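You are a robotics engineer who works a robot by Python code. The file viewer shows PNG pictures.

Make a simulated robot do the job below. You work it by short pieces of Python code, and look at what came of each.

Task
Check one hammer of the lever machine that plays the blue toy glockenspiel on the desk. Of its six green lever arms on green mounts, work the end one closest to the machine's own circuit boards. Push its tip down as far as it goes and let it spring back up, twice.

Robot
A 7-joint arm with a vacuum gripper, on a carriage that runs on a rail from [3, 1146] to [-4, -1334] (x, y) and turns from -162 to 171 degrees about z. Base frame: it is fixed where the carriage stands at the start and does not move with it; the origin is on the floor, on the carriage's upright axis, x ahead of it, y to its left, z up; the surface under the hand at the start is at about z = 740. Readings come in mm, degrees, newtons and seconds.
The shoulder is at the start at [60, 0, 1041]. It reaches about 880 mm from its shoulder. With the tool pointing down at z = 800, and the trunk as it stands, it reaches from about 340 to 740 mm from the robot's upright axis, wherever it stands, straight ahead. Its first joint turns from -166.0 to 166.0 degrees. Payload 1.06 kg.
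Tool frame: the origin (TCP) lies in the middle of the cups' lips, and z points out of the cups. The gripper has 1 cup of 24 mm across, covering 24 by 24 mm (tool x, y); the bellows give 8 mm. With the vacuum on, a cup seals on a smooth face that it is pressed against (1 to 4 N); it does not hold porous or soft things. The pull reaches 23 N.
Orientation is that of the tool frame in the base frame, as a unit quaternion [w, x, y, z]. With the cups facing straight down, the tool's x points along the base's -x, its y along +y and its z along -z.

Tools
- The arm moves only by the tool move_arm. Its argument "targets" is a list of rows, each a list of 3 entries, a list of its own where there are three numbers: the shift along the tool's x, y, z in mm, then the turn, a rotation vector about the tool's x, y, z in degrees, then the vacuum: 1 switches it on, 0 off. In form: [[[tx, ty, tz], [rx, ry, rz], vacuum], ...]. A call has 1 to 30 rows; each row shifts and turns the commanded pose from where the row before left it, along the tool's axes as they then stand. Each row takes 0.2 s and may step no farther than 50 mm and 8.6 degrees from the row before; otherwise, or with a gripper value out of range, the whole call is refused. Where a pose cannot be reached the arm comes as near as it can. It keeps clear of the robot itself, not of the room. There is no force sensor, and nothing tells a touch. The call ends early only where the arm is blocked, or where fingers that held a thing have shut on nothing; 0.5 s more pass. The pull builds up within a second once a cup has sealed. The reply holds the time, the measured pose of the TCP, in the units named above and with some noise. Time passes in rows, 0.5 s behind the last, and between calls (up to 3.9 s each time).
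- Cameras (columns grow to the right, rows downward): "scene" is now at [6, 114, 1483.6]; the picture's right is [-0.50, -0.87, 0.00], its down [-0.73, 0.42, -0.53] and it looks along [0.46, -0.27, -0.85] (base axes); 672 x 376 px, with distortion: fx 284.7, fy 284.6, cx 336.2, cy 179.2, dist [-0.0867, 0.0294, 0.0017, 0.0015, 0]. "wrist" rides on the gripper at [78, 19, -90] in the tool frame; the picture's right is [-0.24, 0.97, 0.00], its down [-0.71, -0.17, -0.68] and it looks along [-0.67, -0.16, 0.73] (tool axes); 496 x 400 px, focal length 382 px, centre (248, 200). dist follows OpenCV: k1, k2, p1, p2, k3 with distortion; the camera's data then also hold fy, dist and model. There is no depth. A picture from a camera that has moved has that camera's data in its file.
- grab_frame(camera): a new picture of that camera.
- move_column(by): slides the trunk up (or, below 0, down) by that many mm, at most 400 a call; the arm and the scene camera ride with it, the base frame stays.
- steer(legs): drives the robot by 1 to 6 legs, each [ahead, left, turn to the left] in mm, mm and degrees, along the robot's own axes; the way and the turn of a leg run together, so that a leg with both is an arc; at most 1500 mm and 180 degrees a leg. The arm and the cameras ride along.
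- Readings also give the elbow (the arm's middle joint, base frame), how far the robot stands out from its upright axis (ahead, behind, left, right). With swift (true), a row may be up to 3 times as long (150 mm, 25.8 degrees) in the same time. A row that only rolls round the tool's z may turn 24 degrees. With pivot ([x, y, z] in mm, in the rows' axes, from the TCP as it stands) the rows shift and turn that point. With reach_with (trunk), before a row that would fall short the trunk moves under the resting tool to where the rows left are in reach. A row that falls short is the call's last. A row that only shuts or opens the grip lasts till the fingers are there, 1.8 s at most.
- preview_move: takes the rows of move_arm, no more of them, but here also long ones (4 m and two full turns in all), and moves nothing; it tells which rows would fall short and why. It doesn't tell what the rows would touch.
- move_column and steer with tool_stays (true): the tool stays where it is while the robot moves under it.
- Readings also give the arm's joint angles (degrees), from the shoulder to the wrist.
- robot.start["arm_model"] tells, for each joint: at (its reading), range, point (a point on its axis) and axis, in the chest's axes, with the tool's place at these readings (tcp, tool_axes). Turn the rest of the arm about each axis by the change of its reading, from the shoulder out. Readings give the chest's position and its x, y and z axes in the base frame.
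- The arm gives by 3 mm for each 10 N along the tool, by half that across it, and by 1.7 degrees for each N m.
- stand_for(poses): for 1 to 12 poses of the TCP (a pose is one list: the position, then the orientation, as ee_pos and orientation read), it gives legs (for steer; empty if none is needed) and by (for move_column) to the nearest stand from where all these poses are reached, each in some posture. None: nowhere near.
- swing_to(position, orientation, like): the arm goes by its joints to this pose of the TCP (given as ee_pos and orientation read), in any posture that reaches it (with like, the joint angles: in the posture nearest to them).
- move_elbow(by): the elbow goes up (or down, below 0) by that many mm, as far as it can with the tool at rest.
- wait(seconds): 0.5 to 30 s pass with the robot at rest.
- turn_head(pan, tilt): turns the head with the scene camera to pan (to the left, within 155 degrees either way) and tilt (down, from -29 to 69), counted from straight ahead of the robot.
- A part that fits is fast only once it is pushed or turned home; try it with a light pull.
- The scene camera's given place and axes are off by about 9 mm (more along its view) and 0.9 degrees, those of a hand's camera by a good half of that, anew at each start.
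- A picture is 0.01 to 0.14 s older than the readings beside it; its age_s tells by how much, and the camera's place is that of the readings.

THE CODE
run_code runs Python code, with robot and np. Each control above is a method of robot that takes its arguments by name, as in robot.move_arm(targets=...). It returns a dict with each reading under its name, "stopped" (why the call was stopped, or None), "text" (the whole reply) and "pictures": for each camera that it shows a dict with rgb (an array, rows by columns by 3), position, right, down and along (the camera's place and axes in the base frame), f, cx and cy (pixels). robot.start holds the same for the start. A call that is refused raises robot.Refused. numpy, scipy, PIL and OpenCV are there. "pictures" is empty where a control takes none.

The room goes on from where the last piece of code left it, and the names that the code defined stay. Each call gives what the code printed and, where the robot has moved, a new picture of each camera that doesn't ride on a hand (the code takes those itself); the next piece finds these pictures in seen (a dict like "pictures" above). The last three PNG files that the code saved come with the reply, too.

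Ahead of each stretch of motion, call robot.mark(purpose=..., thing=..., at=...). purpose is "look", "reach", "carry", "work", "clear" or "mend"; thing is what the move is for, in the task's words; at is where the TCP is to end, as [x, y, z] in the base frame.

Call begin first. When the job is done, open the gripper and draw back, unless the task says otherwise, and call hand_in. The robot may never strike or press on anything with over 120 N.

Request:
begin()

```text
The code runs in /workdir/runs/start0.
clock: 0.0
ee_pos: [302.7, -276.2, 1063.4]
orientation: [0.0, -0.001, 1.0, 0.0]
joint angles: [30.5, 0.0, -18.2, 114.9, 0.0, 65.1, -48.6]
elbow: [84.4, -29.2, 1371.3]
trunk travel left (down, up): [-448.0, 142.0]
robot x, y, heading: [0.5, -0.8, -0.4]
stands out: [357.0, 223.0, 1356.0, 1545.0]
chest position: [0.3, 0.2, 1041.8]
chest axes: [[1.0, 0.0, 0.0], [0.0, 1.0, 0.0], [0.0, 0.0, 1.0]]
head pan, tilt: [-29.8, 57.7]
at 0 s; pictures: scene
```

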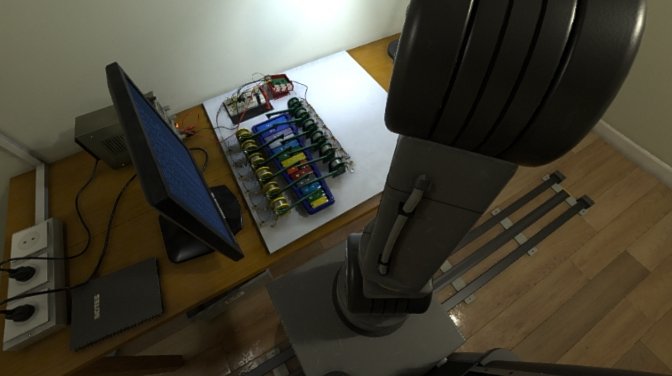

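```python
from PIL import Image
import cv2, json
print(robot.start.keys())
for k,v in robot.start.items():
    if k!='pictures': print(k, v)
s=robot.grab_frame(camera='scene'); w=robot.grab_frame(camera='wrist')
print(s.keys()); print(s['text'])
S=s['pictures']['scene']; W=w['pictures']['wrist']
for P in (S,W): print({k:v for k,v in P.items() if k!='rgb'})
Image.fromarray(S['rgb']).crop((190,40,400,270)).resize((1260,1380),Image.LANCZOS).save('s.png')
Image.fromarray(W['rgb']).resize((992,800),Image.LANCZOS).save('w.png')
```

```text
dict_keys(['stopped', 'text', 'clock', 'ee_pos', 'orientation', 'joint angles', 'elbow', 'trunk travel left (down, up)', 'robot x, y, heading', 'stands out', 'chest position', 'chest axes', 'head pan, tilt', 'pictures', 'arm_model'])
stopped None
text clock: 0.0
ee_pos: [302.7, -276.2, 1063.4]
orientation: [0.0, -0.001, 1.0, 0.0]
joint angles: [30.5, 0.0, -18.2, 114.9, 0.0, 65.1, -48.6]
elbow: [84.4, -29.2, 1371.3]
trunk travel left (down, up): [-448.0, 142.0]
robot x, y, heading: [0.5, -0.8, -0.4]
stands out: [357.0, 223.0, 1356.0, 1545.0]
chest position: [0.3, 0.2, 1041.8]
chest axes: [[1.0, 0.0, 0.0], [0.0, 1.0, 0.0], [0.0, 0.0, 1.0]]
head pan, tilt: [-29.8, 57.7]
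clock 0.0
ee_pos [302.7, -276.2, 1063.4]
orientation [0.0, -0.001, 1.0, 0.0]
joint angles [30.5, 0.0, -18.2, 114.9, 0.0, 65.1, -48.6]
elbow [84.4, -29.2, 1371.3]
trunk travel left (down, up) [-448.0, 142.0]
robot x, y, heading [0.5, -0.8, -0.4]
stands out [357.0, 223.0, 1356.0, 1545.0]
chest position [0.3, 0.2, 1041.8]
chest axes [[1.0, 0.0, 0.0], [0.0, 1.0, 0.0], [0.0, 0.0, 1.0]]
head pan, tilt [-29.8, 57.7]
arm_model {'at': [30.5, 0.01, -18.16, 114.85, -0.01, 65.13, -48.64], 'range': [[-164.0, 164.0], [-84.0, 118.0], [-147.0, 147.0], [2.0, 147.0], [-164.0, 164.0], [-115.0, 115.0], [-172.0, 172.0]], 'point': [[60.0, 0.0, -163.7], [60.0, 0.0, 0.0], [60.0, 0.0, 99.4], [84.5, -27.8, 331.4], [161.4, -115.3, 318.1], [303.1, -276.3, 218.7], [303.1, -276.3, 148.7]], 'axis': [[0.0, 0.0, -1.0], [0.5075, 0.8617, 0.0], [0.0002, -0.0001, 1.0], [0.7507, 0.6606, -0.0001], [0.5993, -0.6812, -0.4205], [0.7507, 0.6607, -0.0002], [-0.0002, -0.0002, -1.0]], 'slides': [False, False, False, False, False, False, False], 'tcp': [303.1, -276.3, 20.7], 'tool_axes': [[-1.0, 0.0001, 0.0002], [0.0001, 1.0, -0.0002], [-0.0002, -0.0002, -1.0]]}
dict_keys(['stopped', 'text', 'taken', 'pictures'])
taken
{'position': array([   6. ,  114. , 1483.6]), 'right': array([-0.4975, -0.8674,  0.    ]), 'down': array([-0.7332,  0.4206, -0.5343]), 'along': array([ 0.4635, -0.2658, -0.8453]), 'f': 284.7, 'cx': 336.2, 'cy': 179.2, 'fy': 284.6, 'dist': array([-0.0867,  0.0294,  0.0017,  0.0015,  0.    ]), 'model': 'radial', 'age_s': 0.041}
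{'position': array([ 225.6, -257.1, 1152. ]), 'right': array([ 0.2373,  0.9714, -0.0023]), 'down': array([ 0.7086, -0.1715,  0.6844]), 'along': array([ 0.6645, -0.164 , -0.7291]), 'f': 381.7, 'cx': 248.0, 'cy': 200.0, 'age_s': 0.046}
at 0 s; pictures: s.png, w.png
```

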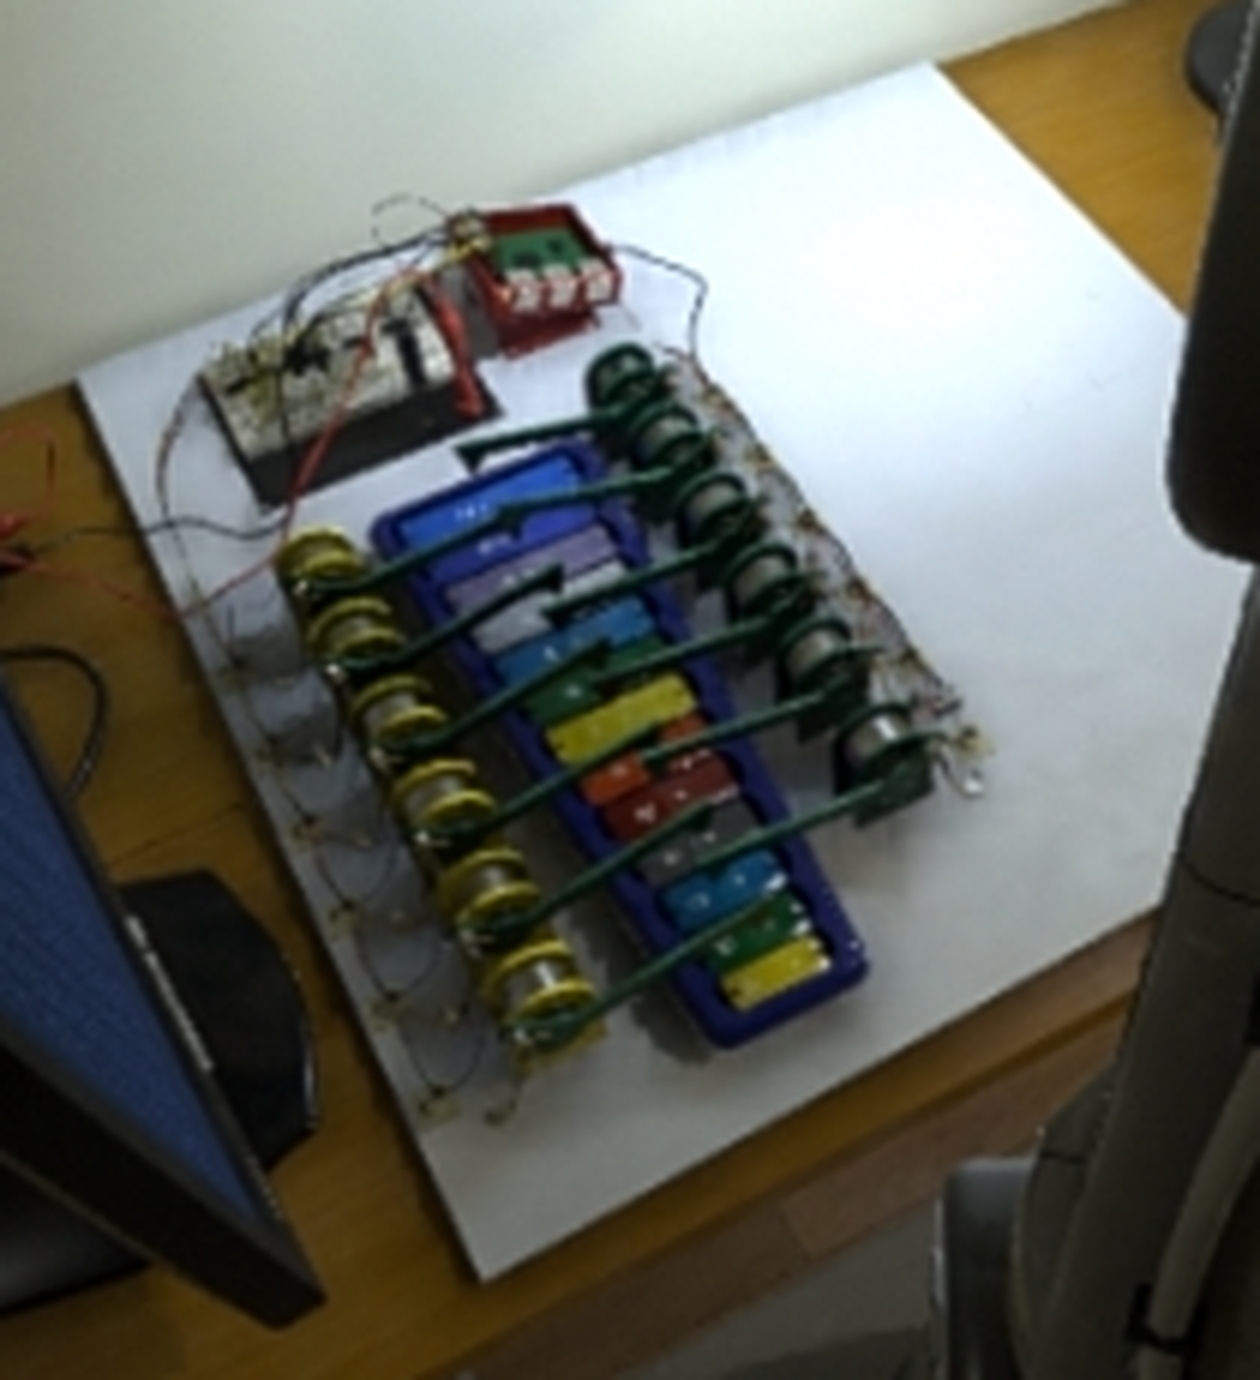

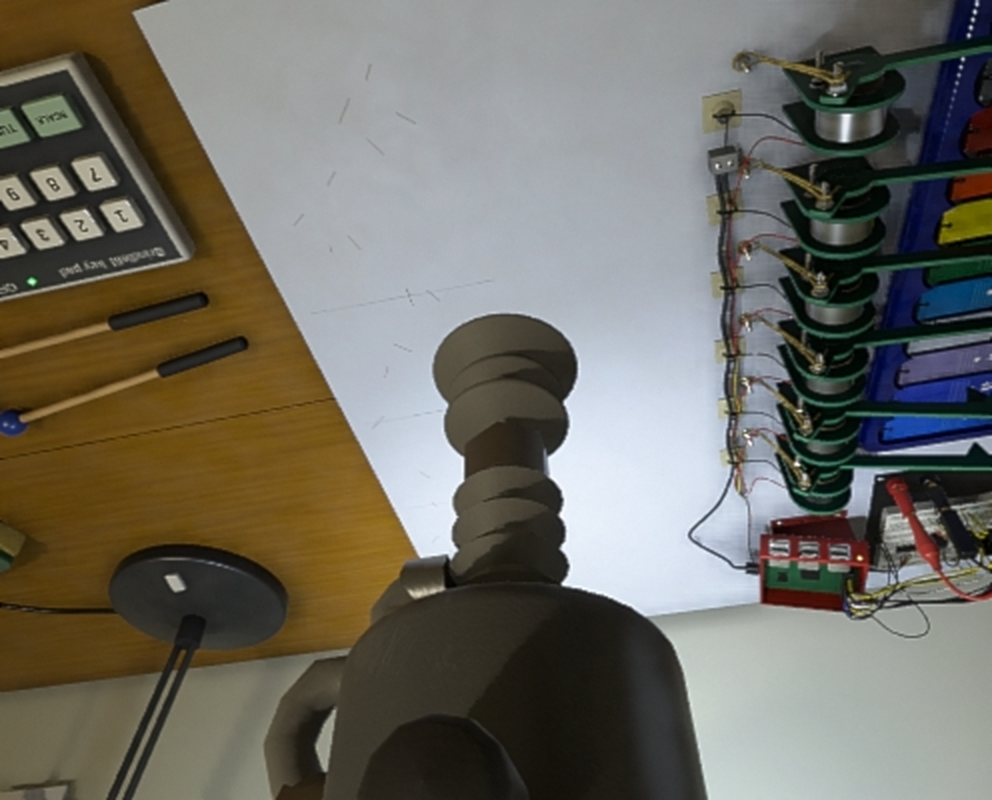

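```python
from scipy.spatial.transform import Rotation as Rot
def ray(P,u,v):
    if 'dist' in P:
        K=np.array([[P['f'],0,P['cx']],[0,P['fy'],P['cy']],[0,0,1]])
        x,y=cv2.undistortPoints(np.array([[[u,v]]],float),K,np.array(P['dist']))[0,0]
    else: x,y=(u-P['cx'])/P['f'],(v-P['cy'])/P['f']
    d=np.array(P['along'])+x*np.array(P['right'])+y*np.array(P['down'])
    return np.array(P['position']),d/np.linalg.norm(d)
def proj(P,X):
    d=np.array(X,float)-P['position']; c=np.array([d@P['right'],d@P['down'],d@P['along']])
    if 'dist' in P:
        K=np.array([[P['f'],0,P['cx']],[0,P['fy'],P['cy']],[0,0,1]])
        return cv2.projectPoints(c[None],np.zeros(3),np.zeros(3),K,np.array(P['dist']))[0][0,0]
    return np.array([P['cx']+P['f']*c[0]/c[2],P['cy']+P['f']*c[1]/c[2]])
def onz(P,u,v,z):
    o,d=ray(P,u,v); return o+d*(z-o[2])/d[2]
def tri(*obs):
    A=np.zeros((3,3));b=np.zeros(3);R=[ray(*o) for o in obs]
    for o,d in R:
        M=np.eye(3)-np.outer(d,d);A+=M;b+=M@o
    X=np.linalg.solve(A,b)
    return X.round(1),[round(float(np.linalg.norm(np.cross(X-o,d))),1) for o,d in R]
def avg(cam,n=8):
    L=[robot.grab_frame(camera=cam)['pictures'][cam] for _ in range(n)]
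    P=dict(L[-1]);P['rgb']=np.mean([l['rgb'].astype(float) for l in L],0).round().astype(np.uint8)
    for k in ('position','right','down','along'): P[k]=np.mean([l[k] for l in L],0)
    return P
from PIL import ImageDraw
def crop(P,box,sc,name,gamma=0.7,pts=(),step=10):
    a=(255*(P['rgb']/255.)**gamma).astype(np.uint8)
    im=Image.fromarray(a).crop(box).resize(((box[2]-box[0])*sc,(box[3]-box[1])*sc),Image.BICUBIC)
    d=ImageDraw.Draw(im)
    for u in range((box[0]//step+1)*step,box[2],step):
        x=(u-box[0]+.5)*sc; d.line([(x,0),(x,8)],fill='red'); d.text((x-8,10),str(u),fill='red')
    for v in range((box[1]//step+1)*step,box[3],step):
        y=(v-box[1]+.5)*sc; d.line([(0,y),(8,y)],fill='red'); d.text((10,y-5),str(v),fill='red')
    for u,v in pts:
        x=(u-box[0]+.5)*sc;y=(v-box[1]+.5)*sc; d.ellipse([x-3,y-3,x+3,y+3],outline='magenta')
    im.save(name)
S0=avg('scene');W0=avg('wrist')
crop(S0,(240,80,320,145),14,'s.png')
crop(W0,(360,160,496,310),8,'w.png')
print(S0['position'],W0['position'])
```

```text
[   6.   114.  1483.6] [ 225.6 -257.1 1152. ]
at 0 s; pictures: s.png, w.png
```

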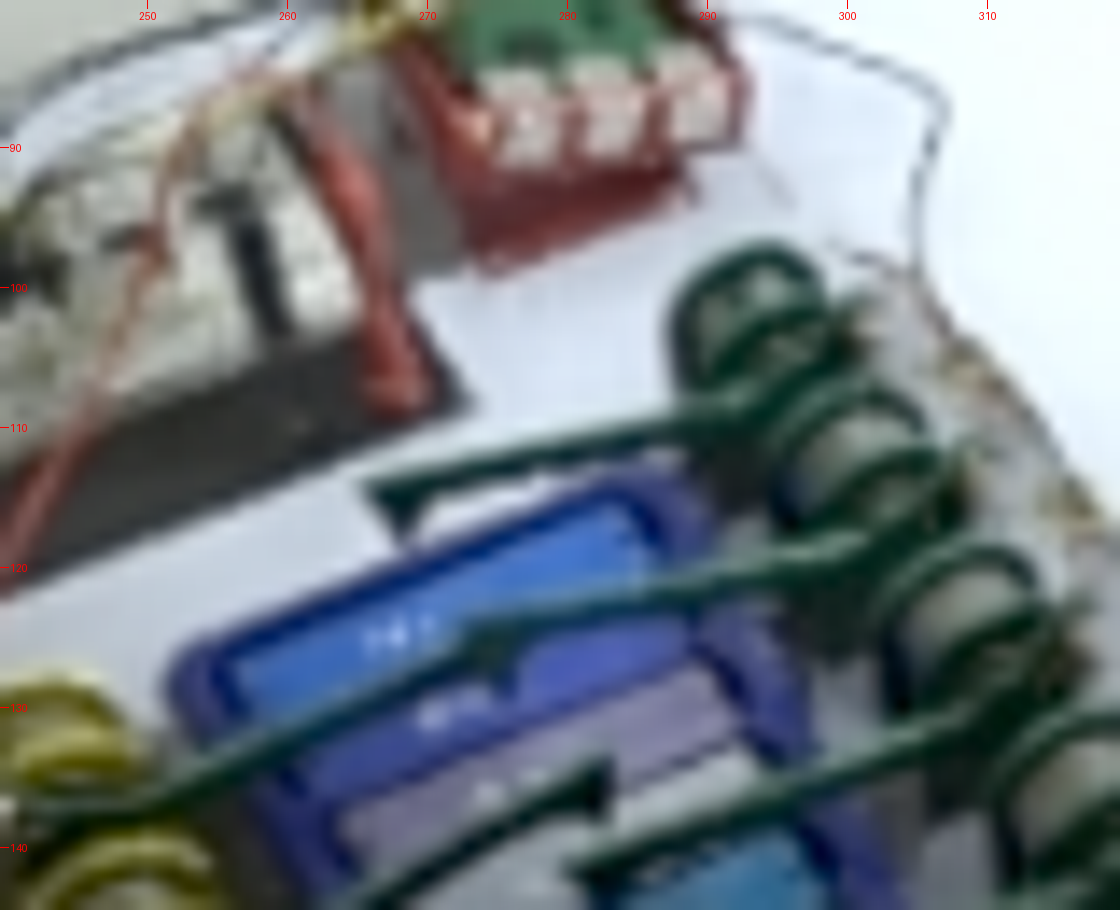

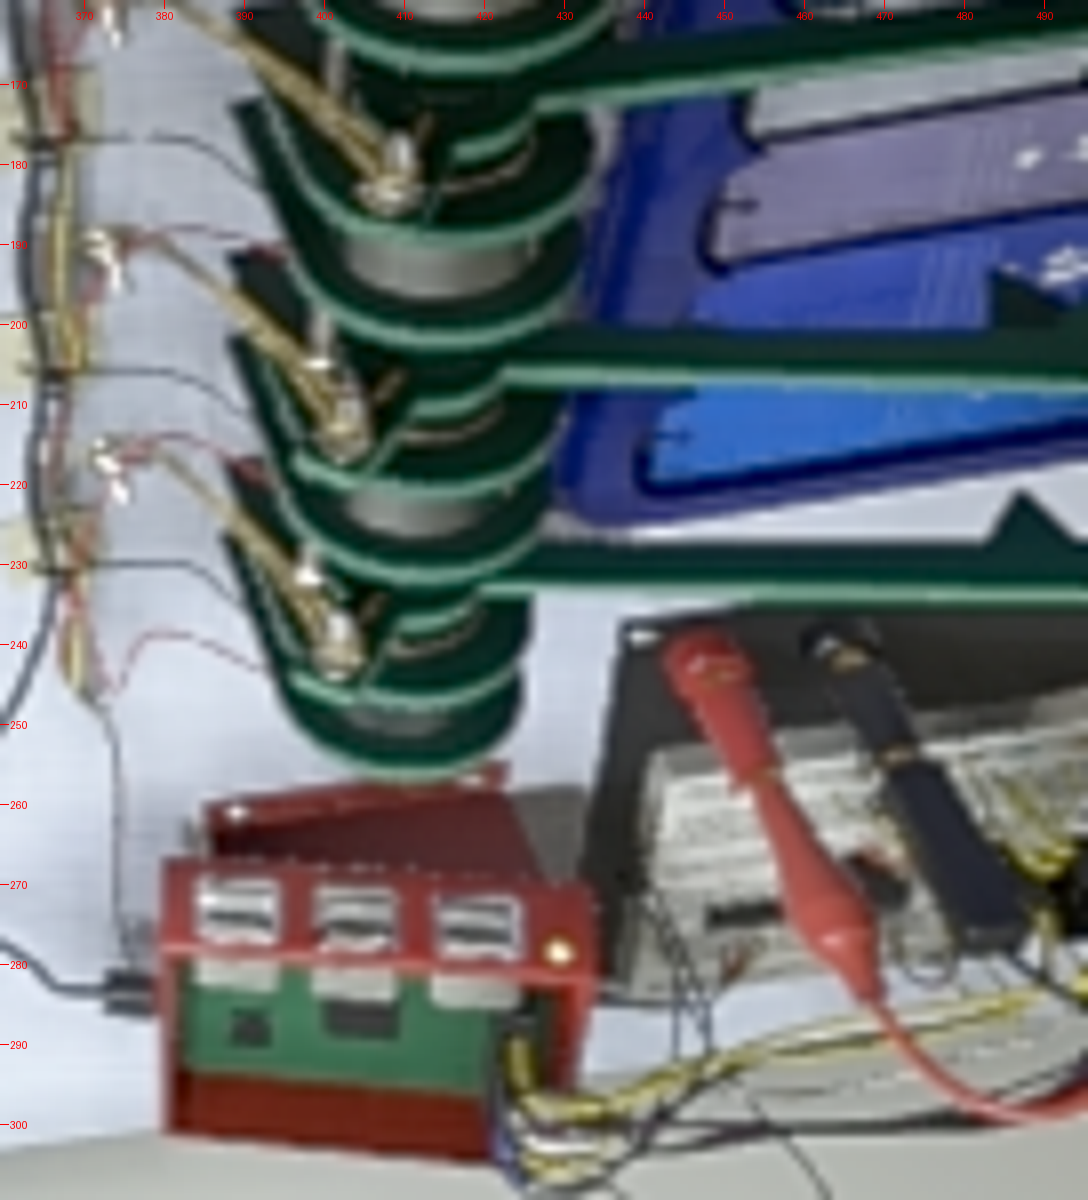

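```python
print('hammer pt',tri((S0,268.3,118.3),(W0,487,220.7)))
print('lever root top',tri((S0,292,108.5),(W0,419.5,233)))
print('lever2 pt',tri((S0,275.5,129),(W0,484,193)))
print('bar1 corner far right',tri((S0,283.5,114.5),(W0,440.5,220)))
print('black base corner',tri((S0,273,108.5),(W0,437,237)))
print('board corner far right',onz(S0,345,50.5,745),onz(W0,240,320,745))
for n,(u,v) in dict(bl=(202.5,103),nl=(270.3,253.5),far_r=(345,50.5)).items(): print(n,onz(S0,u,v,745))
print('near right',onz(W0,66,6,745))
crop(S0,(90,40,400,290),4,'s.png',step=20)
crop(W0,(0,0,496,400),3,'w.png',step=20)
```

```text
hammer pt (array([697.5, -23.1, 785. ]), [13.6, 13.6])
lever root top (array([ 706.3, -113.3,  780. ]), [12.3, 12.3])
lever2 pt (array([652.7, -28.6, 772.3]), [13.2, 13.2])
bar1 corner far right (array([703.5, -79. , 767.2]), [15.0, 15.0])
black base corner (array([784.1, -66.3, 734.9]), [15.1, 15.1])
board corner far right [ 975.51849508 -486.37308194  745.        ] [ 924.38136658 -445.81500421  745.        ]
bl [964.29257114 153.25488894 745.        ]
nl [295.65154966 149.97737076 745.        ]
far_r [ 975.51849508 -486.37308194  745.        ]
near right [ 297.93351975 -461.38928188  745.        ]
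at 0 s; pictures: s.png, w.png
```

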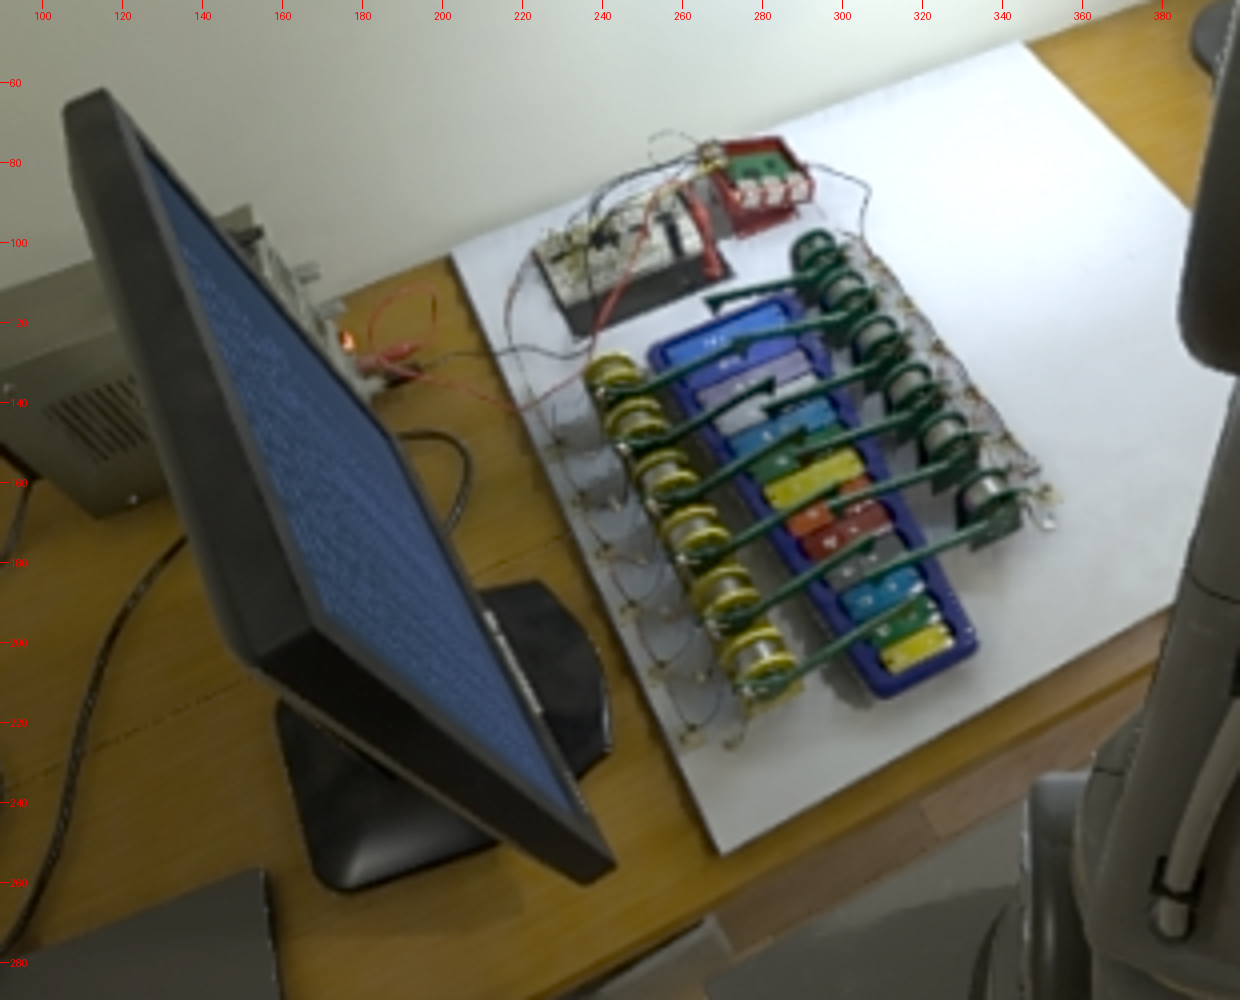

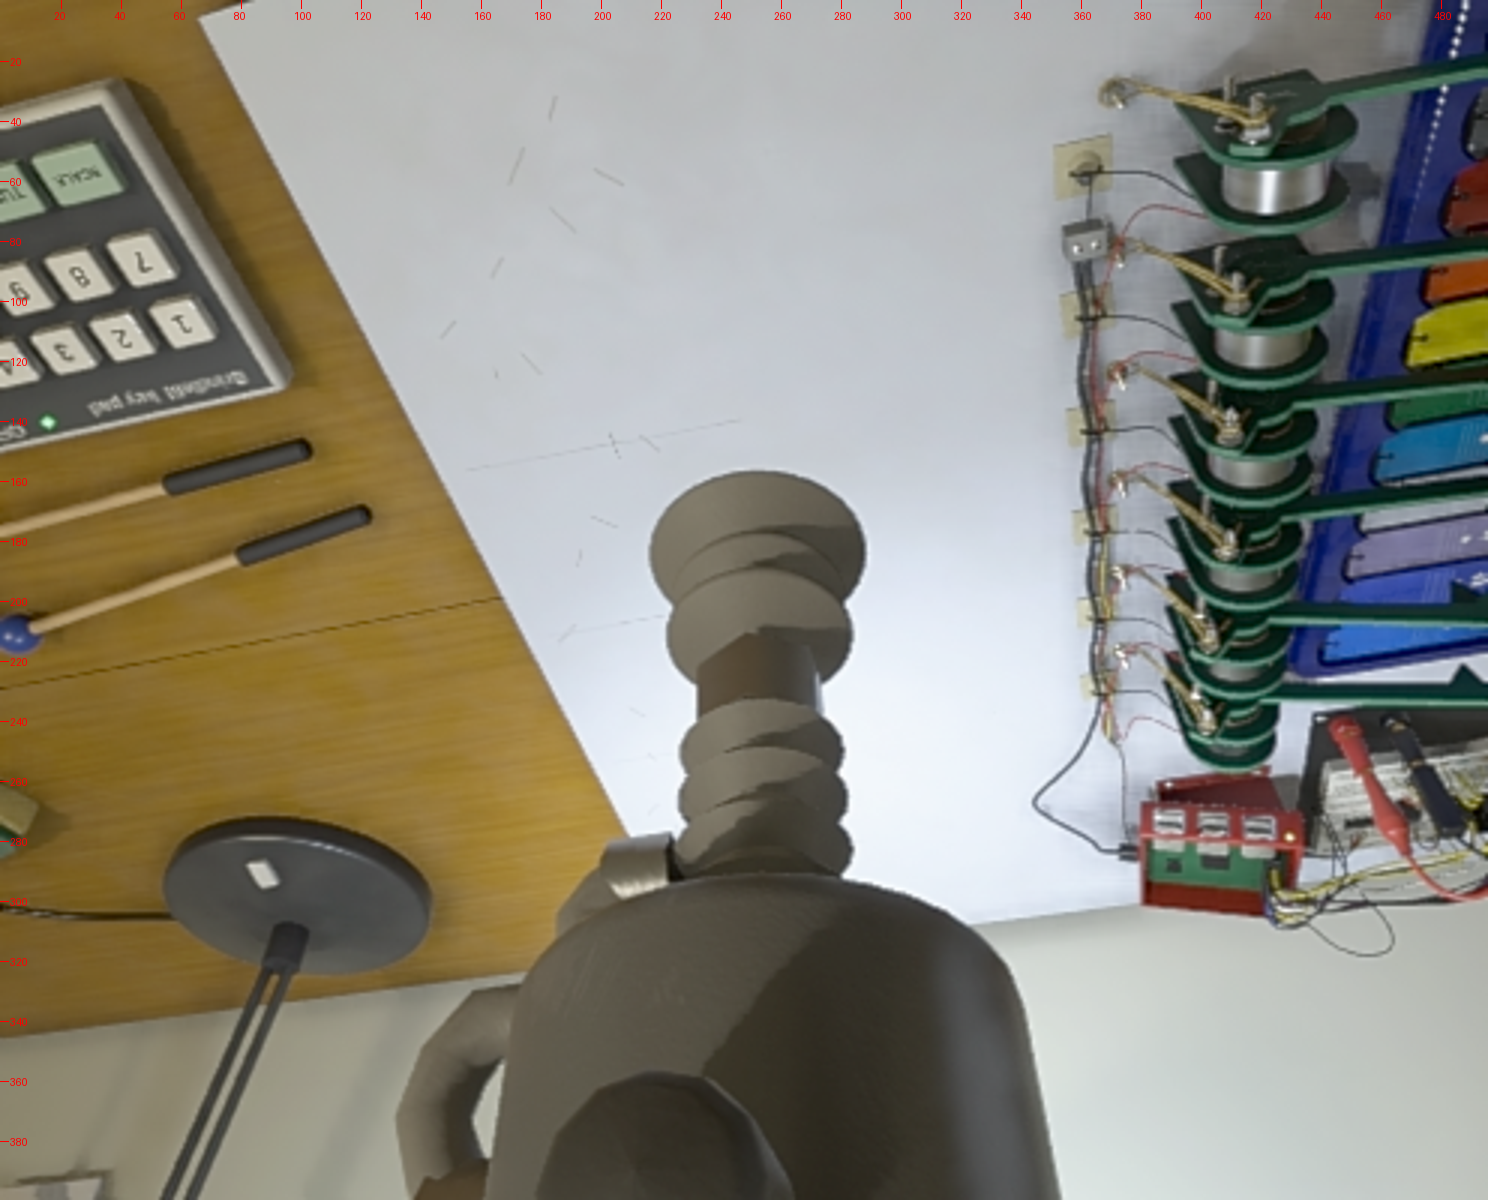

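```python
def Rm(q): return Rot.from_quat([q[1],q[2],q[3],q[0]]).as_matrix()
cur=robot.start
R0=Rm(cur['orientation'])
def rows_line(d,n,ease=True):
    t=np.linspace(0,1,n+1); s=(1-np.cos(np.pi*t))/2 if ease else t
    return [[(R0.T@(np.array(d,float)*ds)).round(3).tolist(),[0,0,0],0] for ds in np.diff(s)]
p0=np.array(cur['ee_pos'])
A=np.array([645,-50,900.])
rows=rows_line(A-p0,15)+rows_line(np.array([695,-25,830])-A,4)+rows_line([0,0,-60],3)
print(robot.preview_move(targets=rows)['text'])
for X in ([700,-25,1100],[645,-50,1160],[500,-150,1240],[303,-276,1300]): print(X,proj(S0,X))
print('lamp base',onz(W0,97,298,755))
print('monitor near low/ top',onz(S0,243,255,850),onz(S0,168,195,1130),onz(S0,115,62,1130))
```

```text
every row is in reach
[700, -25, 1100] [245.69621917  33.2245808 ]
[645, -50, 1160] [257.70734266  16.15516521]
[500, -150, 1240] [327.28592857  -6.9020269 ]
[303, -276, 1300] [466.59015327 -14.05120911]
lamp base [ 766.37611224 -682.73095979  755.        ]
monitor near low/ top [281.92537259 201.27820917 850.        ] [ 298.93521192  229.83383133 1130.        ] [ 697.87895105  267.86278641 1130.        ]
at 0 s; pictures: scene
```

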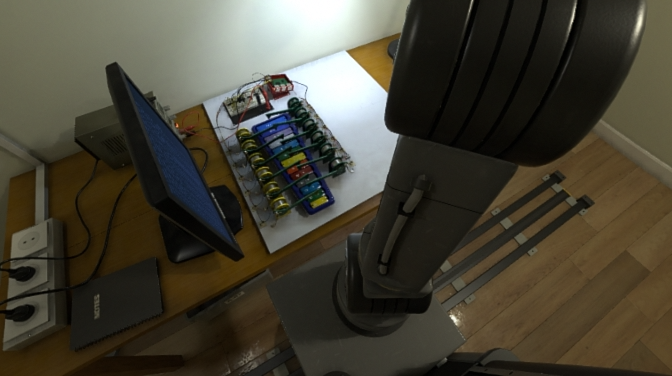

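```python
robot.mark(purpose='reach',thing='tip of the end green lever arm closest to the circuit boards',at=A.tolist())
cur=robot.move_arm(targets=rows_line(A-p0,15))
print(cur['text'])
W1=avg('wrist');S1=avg('scene')
print({k:v for k,v in W1.items() if k!='rgb'})
crop(W1,(0,0,496,400),3,'w.png',step=20)
```

```text
clock: 3.4
ee_pos: [647.7, -49.0, 899.1]
orientation: [0.0, -0.001, 1.0, 0.0]
joint angles: [2.9, 47.5, -3.2, 72.4, 2.7, 60.2, -6.4]
elbow: [329.5, -17.1, 1237.2]
joints allow a turn about the tool's z of: [200.0, -190.0]
trunk travel left (down, up): [-448.0, 142.0]
robot x, y, heading: [0.5, -0.8, -0.4]
stands out: [693.0, 223.0, 1356.0, 1545.0]
chest position: [0.4, 0.2, 1041.8]
chest axes: [[1.0, 0.0, -0.0002], [0.0, 1.0, 0.0], [0.0002, 0.0, 1.0]]
head pan, tilt: [-29.8, 57.7]
{'position': array([568.7, -31.5, 988.4]), 'right': array([2.363e-01, 9.717e-01, 8.000e-04]), 'down': array([ 0.7076, -0.1726,  0.6853]), 'along': array([ 0.666 , -0.1613, -0.7283]), 'f': 381.7, 'cx': 248.0, 'cy': 200.0, 'age_s': 0.031}
at 3 s; pictures: scene, w.png
```

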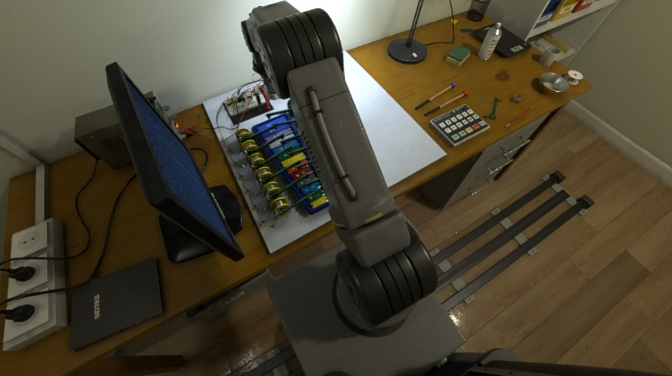

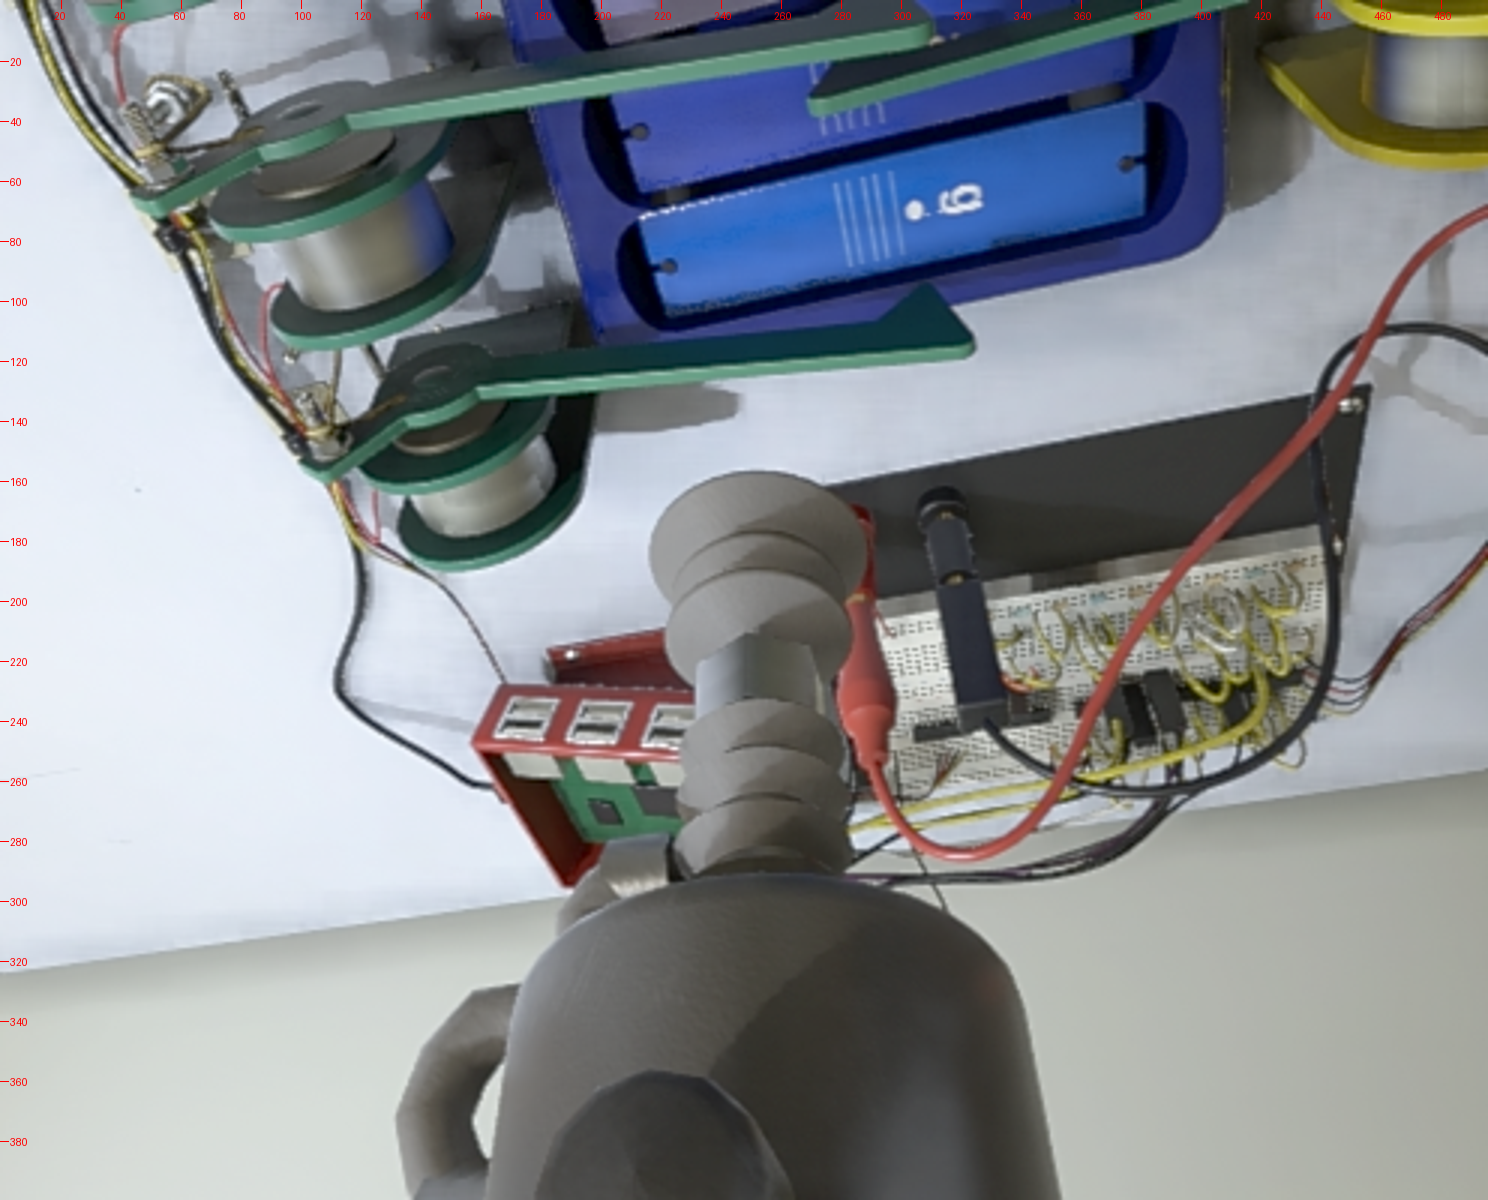

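```python
crop(W1,(270,70,350,135),14,'a.png')
crop(W1,(90,90,240,200),8,'b.png')
crop(W0,(410,190,496,250),14,'c.png')
print('hammer pt',tri((W1,310,93),(W0,487,220.7)))
print('root top',tri((W1,159,128.5),(W0,419.5,232.5)))
print('bar1 far right',tri((W1,223,105),(W0,440.5,220)))
print('bar1 pin',tri((W1,222.5,88),(W0,444.5,214)))
print('pi corner',tri((W1,157,247),(W0,379.5,278)))
print('screw',tri((W1,190,217.5),(W0,389,261)))
```

```text
hammer pt (array([685.4, -21.6, 777.1]), [0.6, 0.6])
root top (array([ 682.4, -115.9,  783.6]), [0.7, 0.7])
bar1 far right (array([689.6, -77.9, 759.6]), [0.1, 0.1])
bar1 pin (array([676.8, -74.3, 760.7]), [0.3, 0.3])
pi corner (array([ 801.3, -169.9,  772. ]), [1.1, 1.1])
screw (array([ 806.6, -145.2,  736.6]), [1.1, 1.1])
at 3 s; pictures: a.png, b.png, c.png
```

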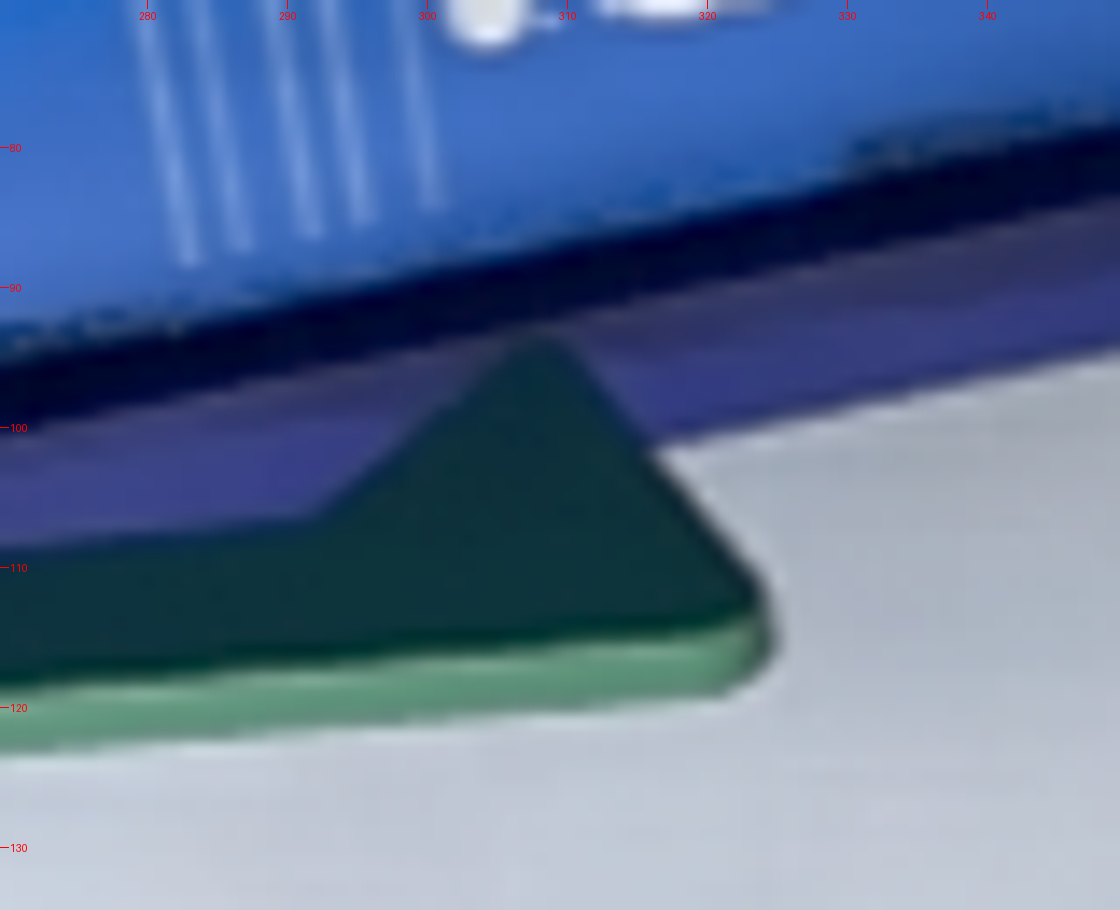

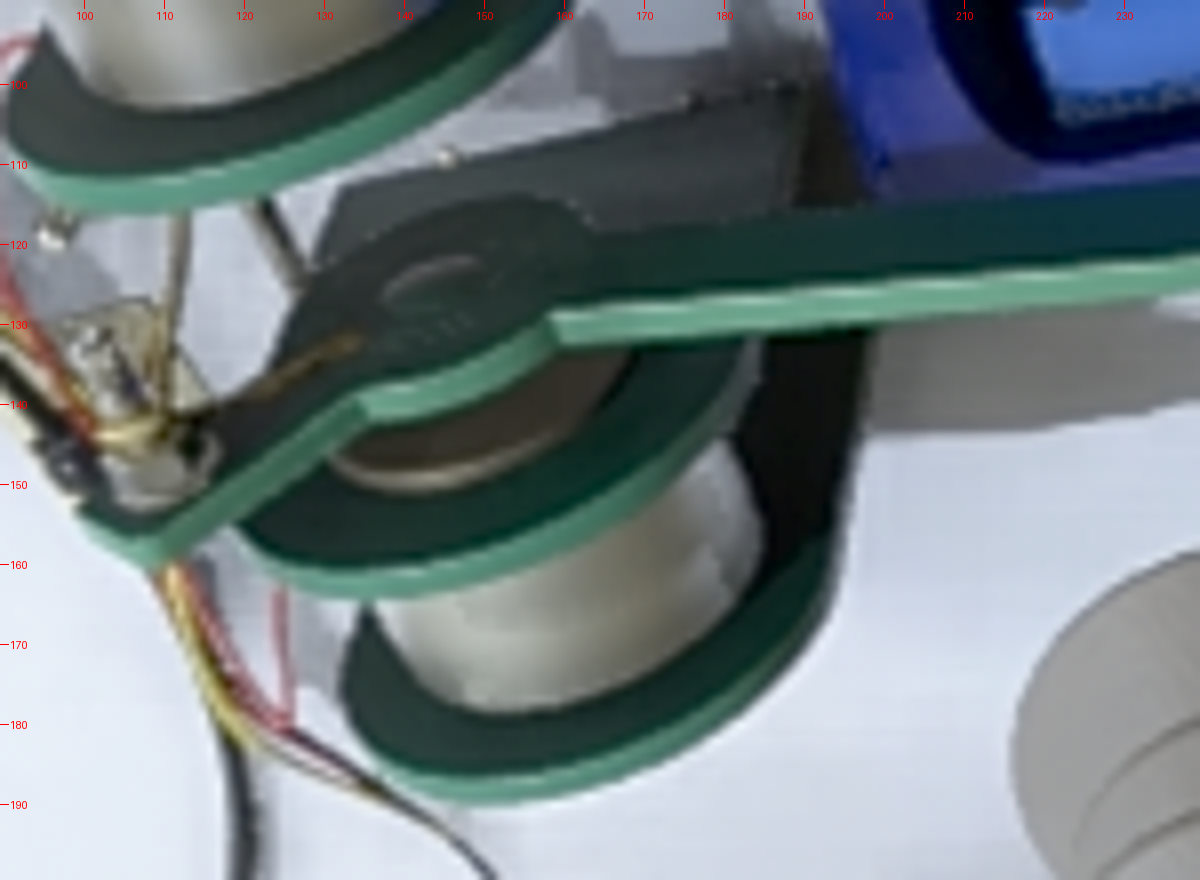

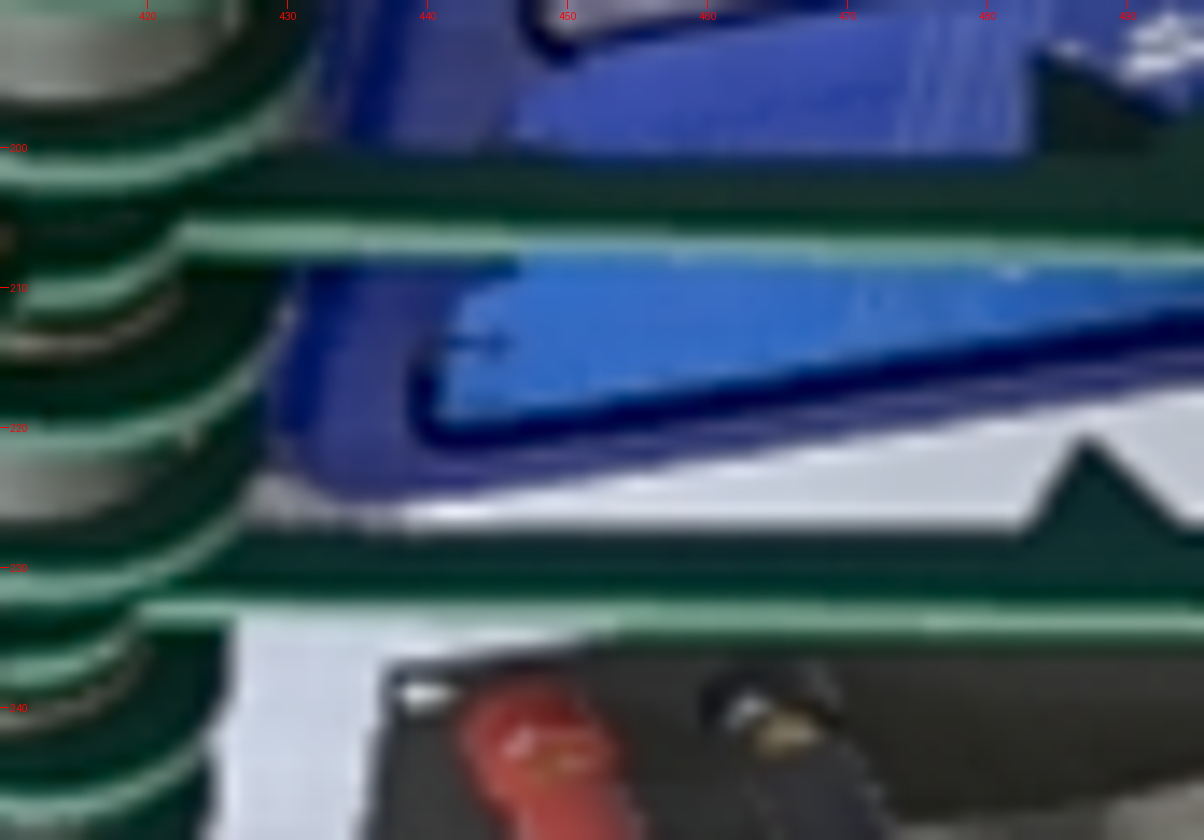

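```python
def onx(P,u,v,x):
    o,d=ray(P,u,v); return (o+d*(x-o[0])/d[0]).round(1)
print('hammer pt',tri((W1,308,93.3),(W0,487.2,220.5)))
print('notch',tri((W1,292,106.3),(W0,482.5,227.2)))
print('root top',tri((W1,158.5,128.5),(W0,419,232.2)))
for x in (682,684,686):
    print(x,'tip top',onx(W1,321,114,x),'mid top',onx(W1,271,118.5,x),'root',onx(W1,158.5,128.5,x),'pivot',onx(W1,144,126,x),'pt',onx(W1,308,93.3,x))
print('neighbour tip top',onz(W1,270,36,797))
print('bar',[onz(W1,*p,760).round(1) for p in [(223,105),(212,71),(381,33),(381,70)]])
# cup outline
tcp=W1['position']-R0@np.array([78,19,-90.])
print(tcp)
pts=[proj(W1,tcp+12*np.array([np.cos(a),np.sin(a),0])) for a in np.linspace(0,2*np.pi,36,endpoint=False)]
crop(W1,(200,140,305,250),10,'a.png',pts=pts)
crop(W0,(200,140,305,250),10,'b.png',pts=pts)
```

```text
hammer pt (array([684.2, -22.4, 778.2]), [0.0, 0.0])
notch (array([684.4, -33. , 788.7]), [0.1, 0.1])
root top (array([ 682.6, -116.4,  782.9]), [0.8, 0.8])
682 tip top [682.  -18.5 807.2] mid top [682.  -45.6 801.1] root [ 682.  -116.1  785.3] pivot [ 682.  -127.3  778.3] pt [682.  -22.6 782.2]
684 tip top [684.  -18.2 804. ] mid top [684.  -45.9 797.8] root [ 684.  -117.6  781.7] pivot [ 684.  -129.   774.6] pt [684.  -22.4 778.5]
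686 tip top [686.  -18.  800.8] mid top [686.  -46.1 794.5] root [ 686.  -119.1  778.1] pivot [ 686.  -130.7  770.8] pt [686.  -22.3 774.9]
neighbour tip top [638.99328151 -37.32706849 797.        ]
bar [array([689.2, -77.7, 760. ]), array([665. , -77.8, 760. ]), array([666.2,  24.7, 760. ]), array([689.2,  24.6, 760. ])]
[646.73784396 -50.34396216 898.4       ]
at 3 s; pictures: a.png, b.png
```

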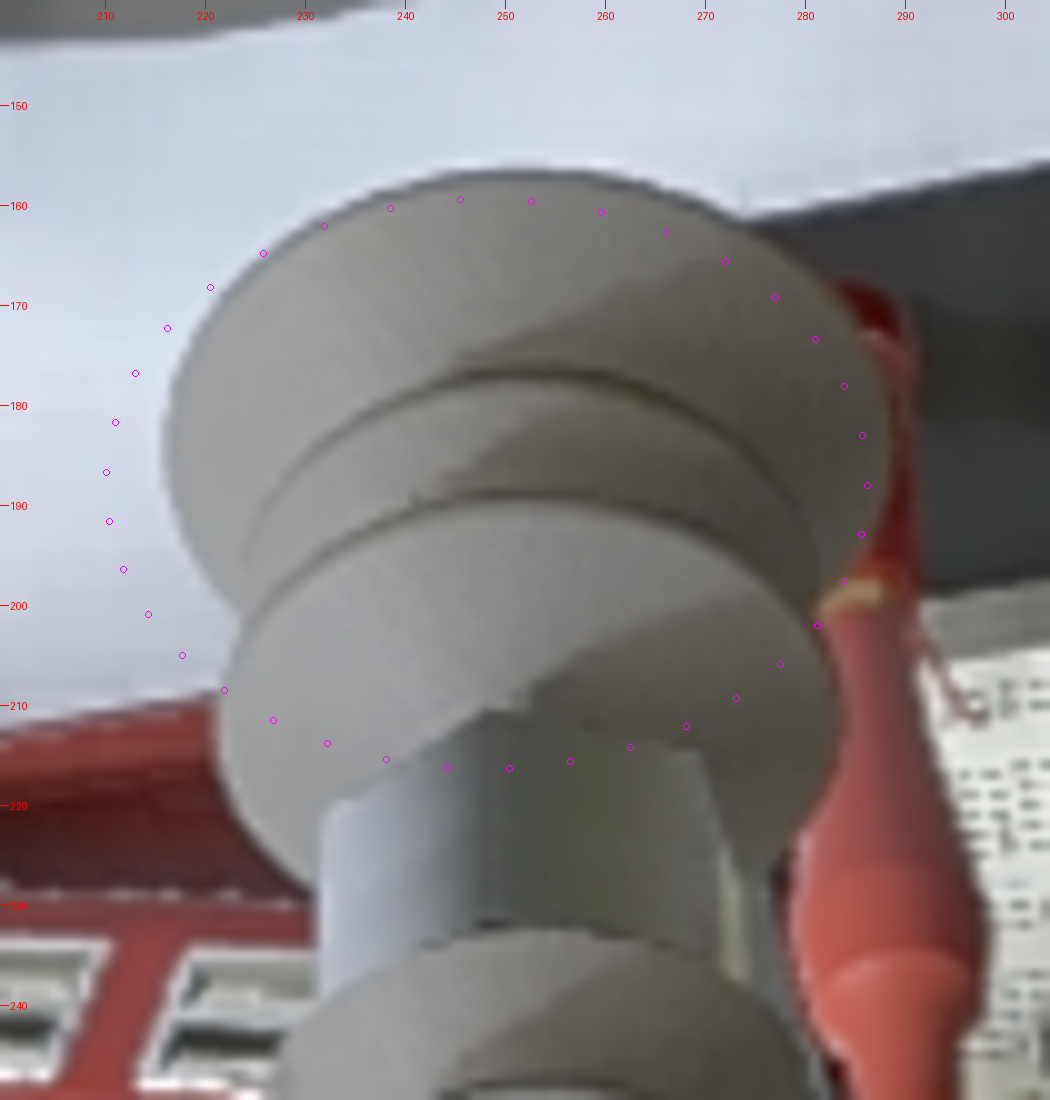

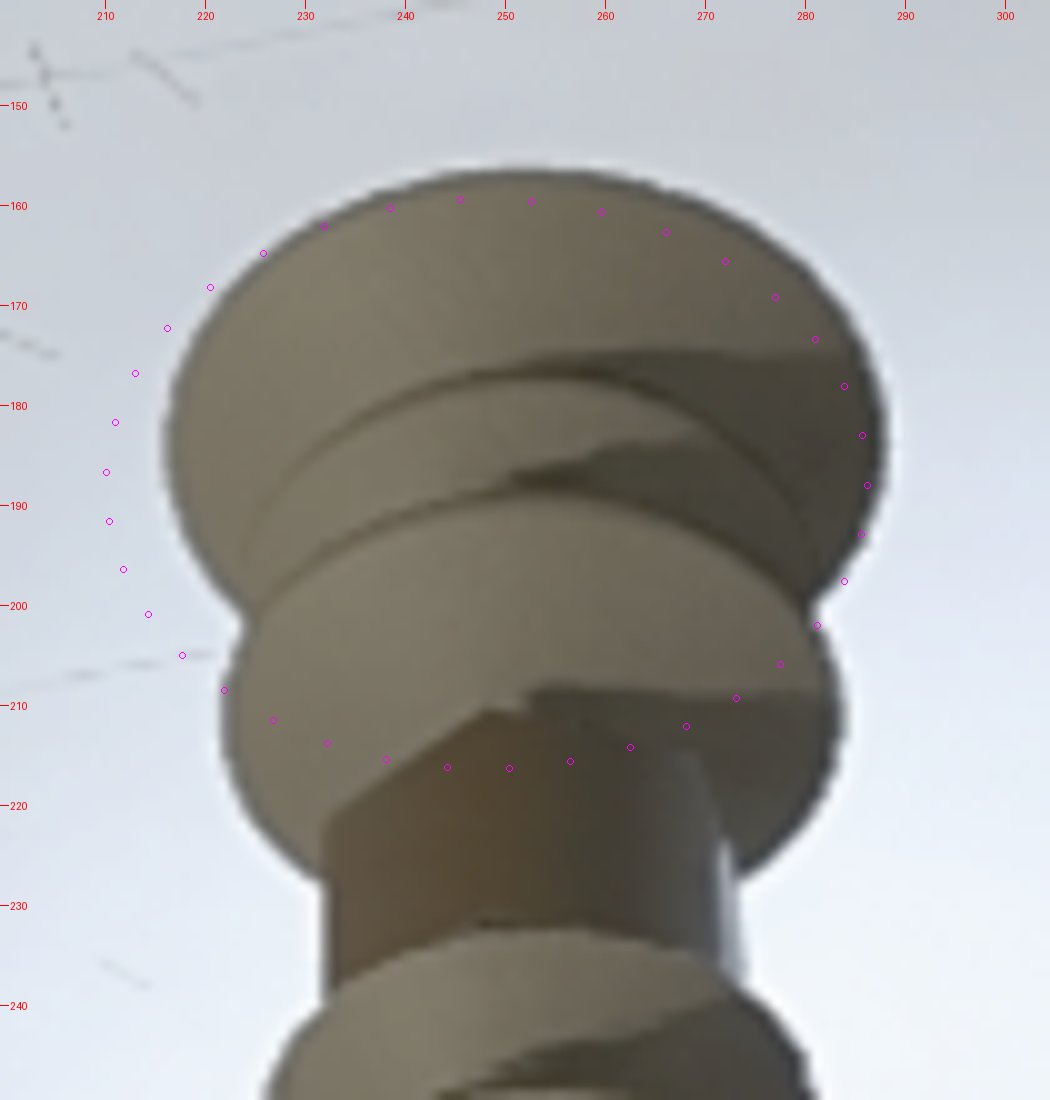

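```python
cmd=np.array([646.5,-50,898.6])
B=np.array([682.5,-22,825.])
robot.mark(purpose='reach',thing='tip of the end green lever arm closest to the circuit boards',at=B.tolist())
cur=robot.move_arm(targets=rows_line(B-cmd,6));cmd=B.copy()
print(cur['text'])
W2=avg('wrist');S2=avg('scene')
print({k:v for k,v in W2.items() if k!='rgb'})
crop(W2,(0,0,496,400),3,'w.png',step=20,pts=[proj(W2,X) for X in ([684.2,-22.4,778.2],[684.4,-33,788.7],[684,-18.2,804])])
crop(S2,(230,70,330,160),10,'s.png')
```

```text
clock: 5.1
ee_pos: [680.8, -22.8, 825.6]
orientation: [0.0, -0.001, 1.0, 0.0]
joint angles: [0.6, 60.2, -2.8, 61.2, 2.8, 58.7, -3.5]
elbow: [366.6, -1.0, 1177.1]
joints allow a turn about the tool's z of: [200.0, -190.0]
trunk travel left (down, up): [-448.0, 142.0]
robot x, y, heading: [0.5, -0.8, -0.4]
stands out: [726.0, 223.0, 1356.0, 1545.0]
chest position: [0.4, 0.2, 1041.8]
chest axes: [[1.0, 0.0, -0.0001], [0.0, 1.0, 0.0], [0.0001, 0.0, 1.0]]
head pan, tilt: [-29.8, 57.7]
{'position': array([603.3,  -4.6, 917. ]), 'right': array([0.2342, 0.9722, 0.0018]), 'down': array([ 0.7086, -0.1719,  0.6844]), 'along': array([ 0.6656, -0.159 , -0.7291]), 'f': 381.7, 'cx': 248.0, 'cy': 200.0, 'age_s': 0.05}
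at 5 s; pictures: scene, w.png, s.png
```

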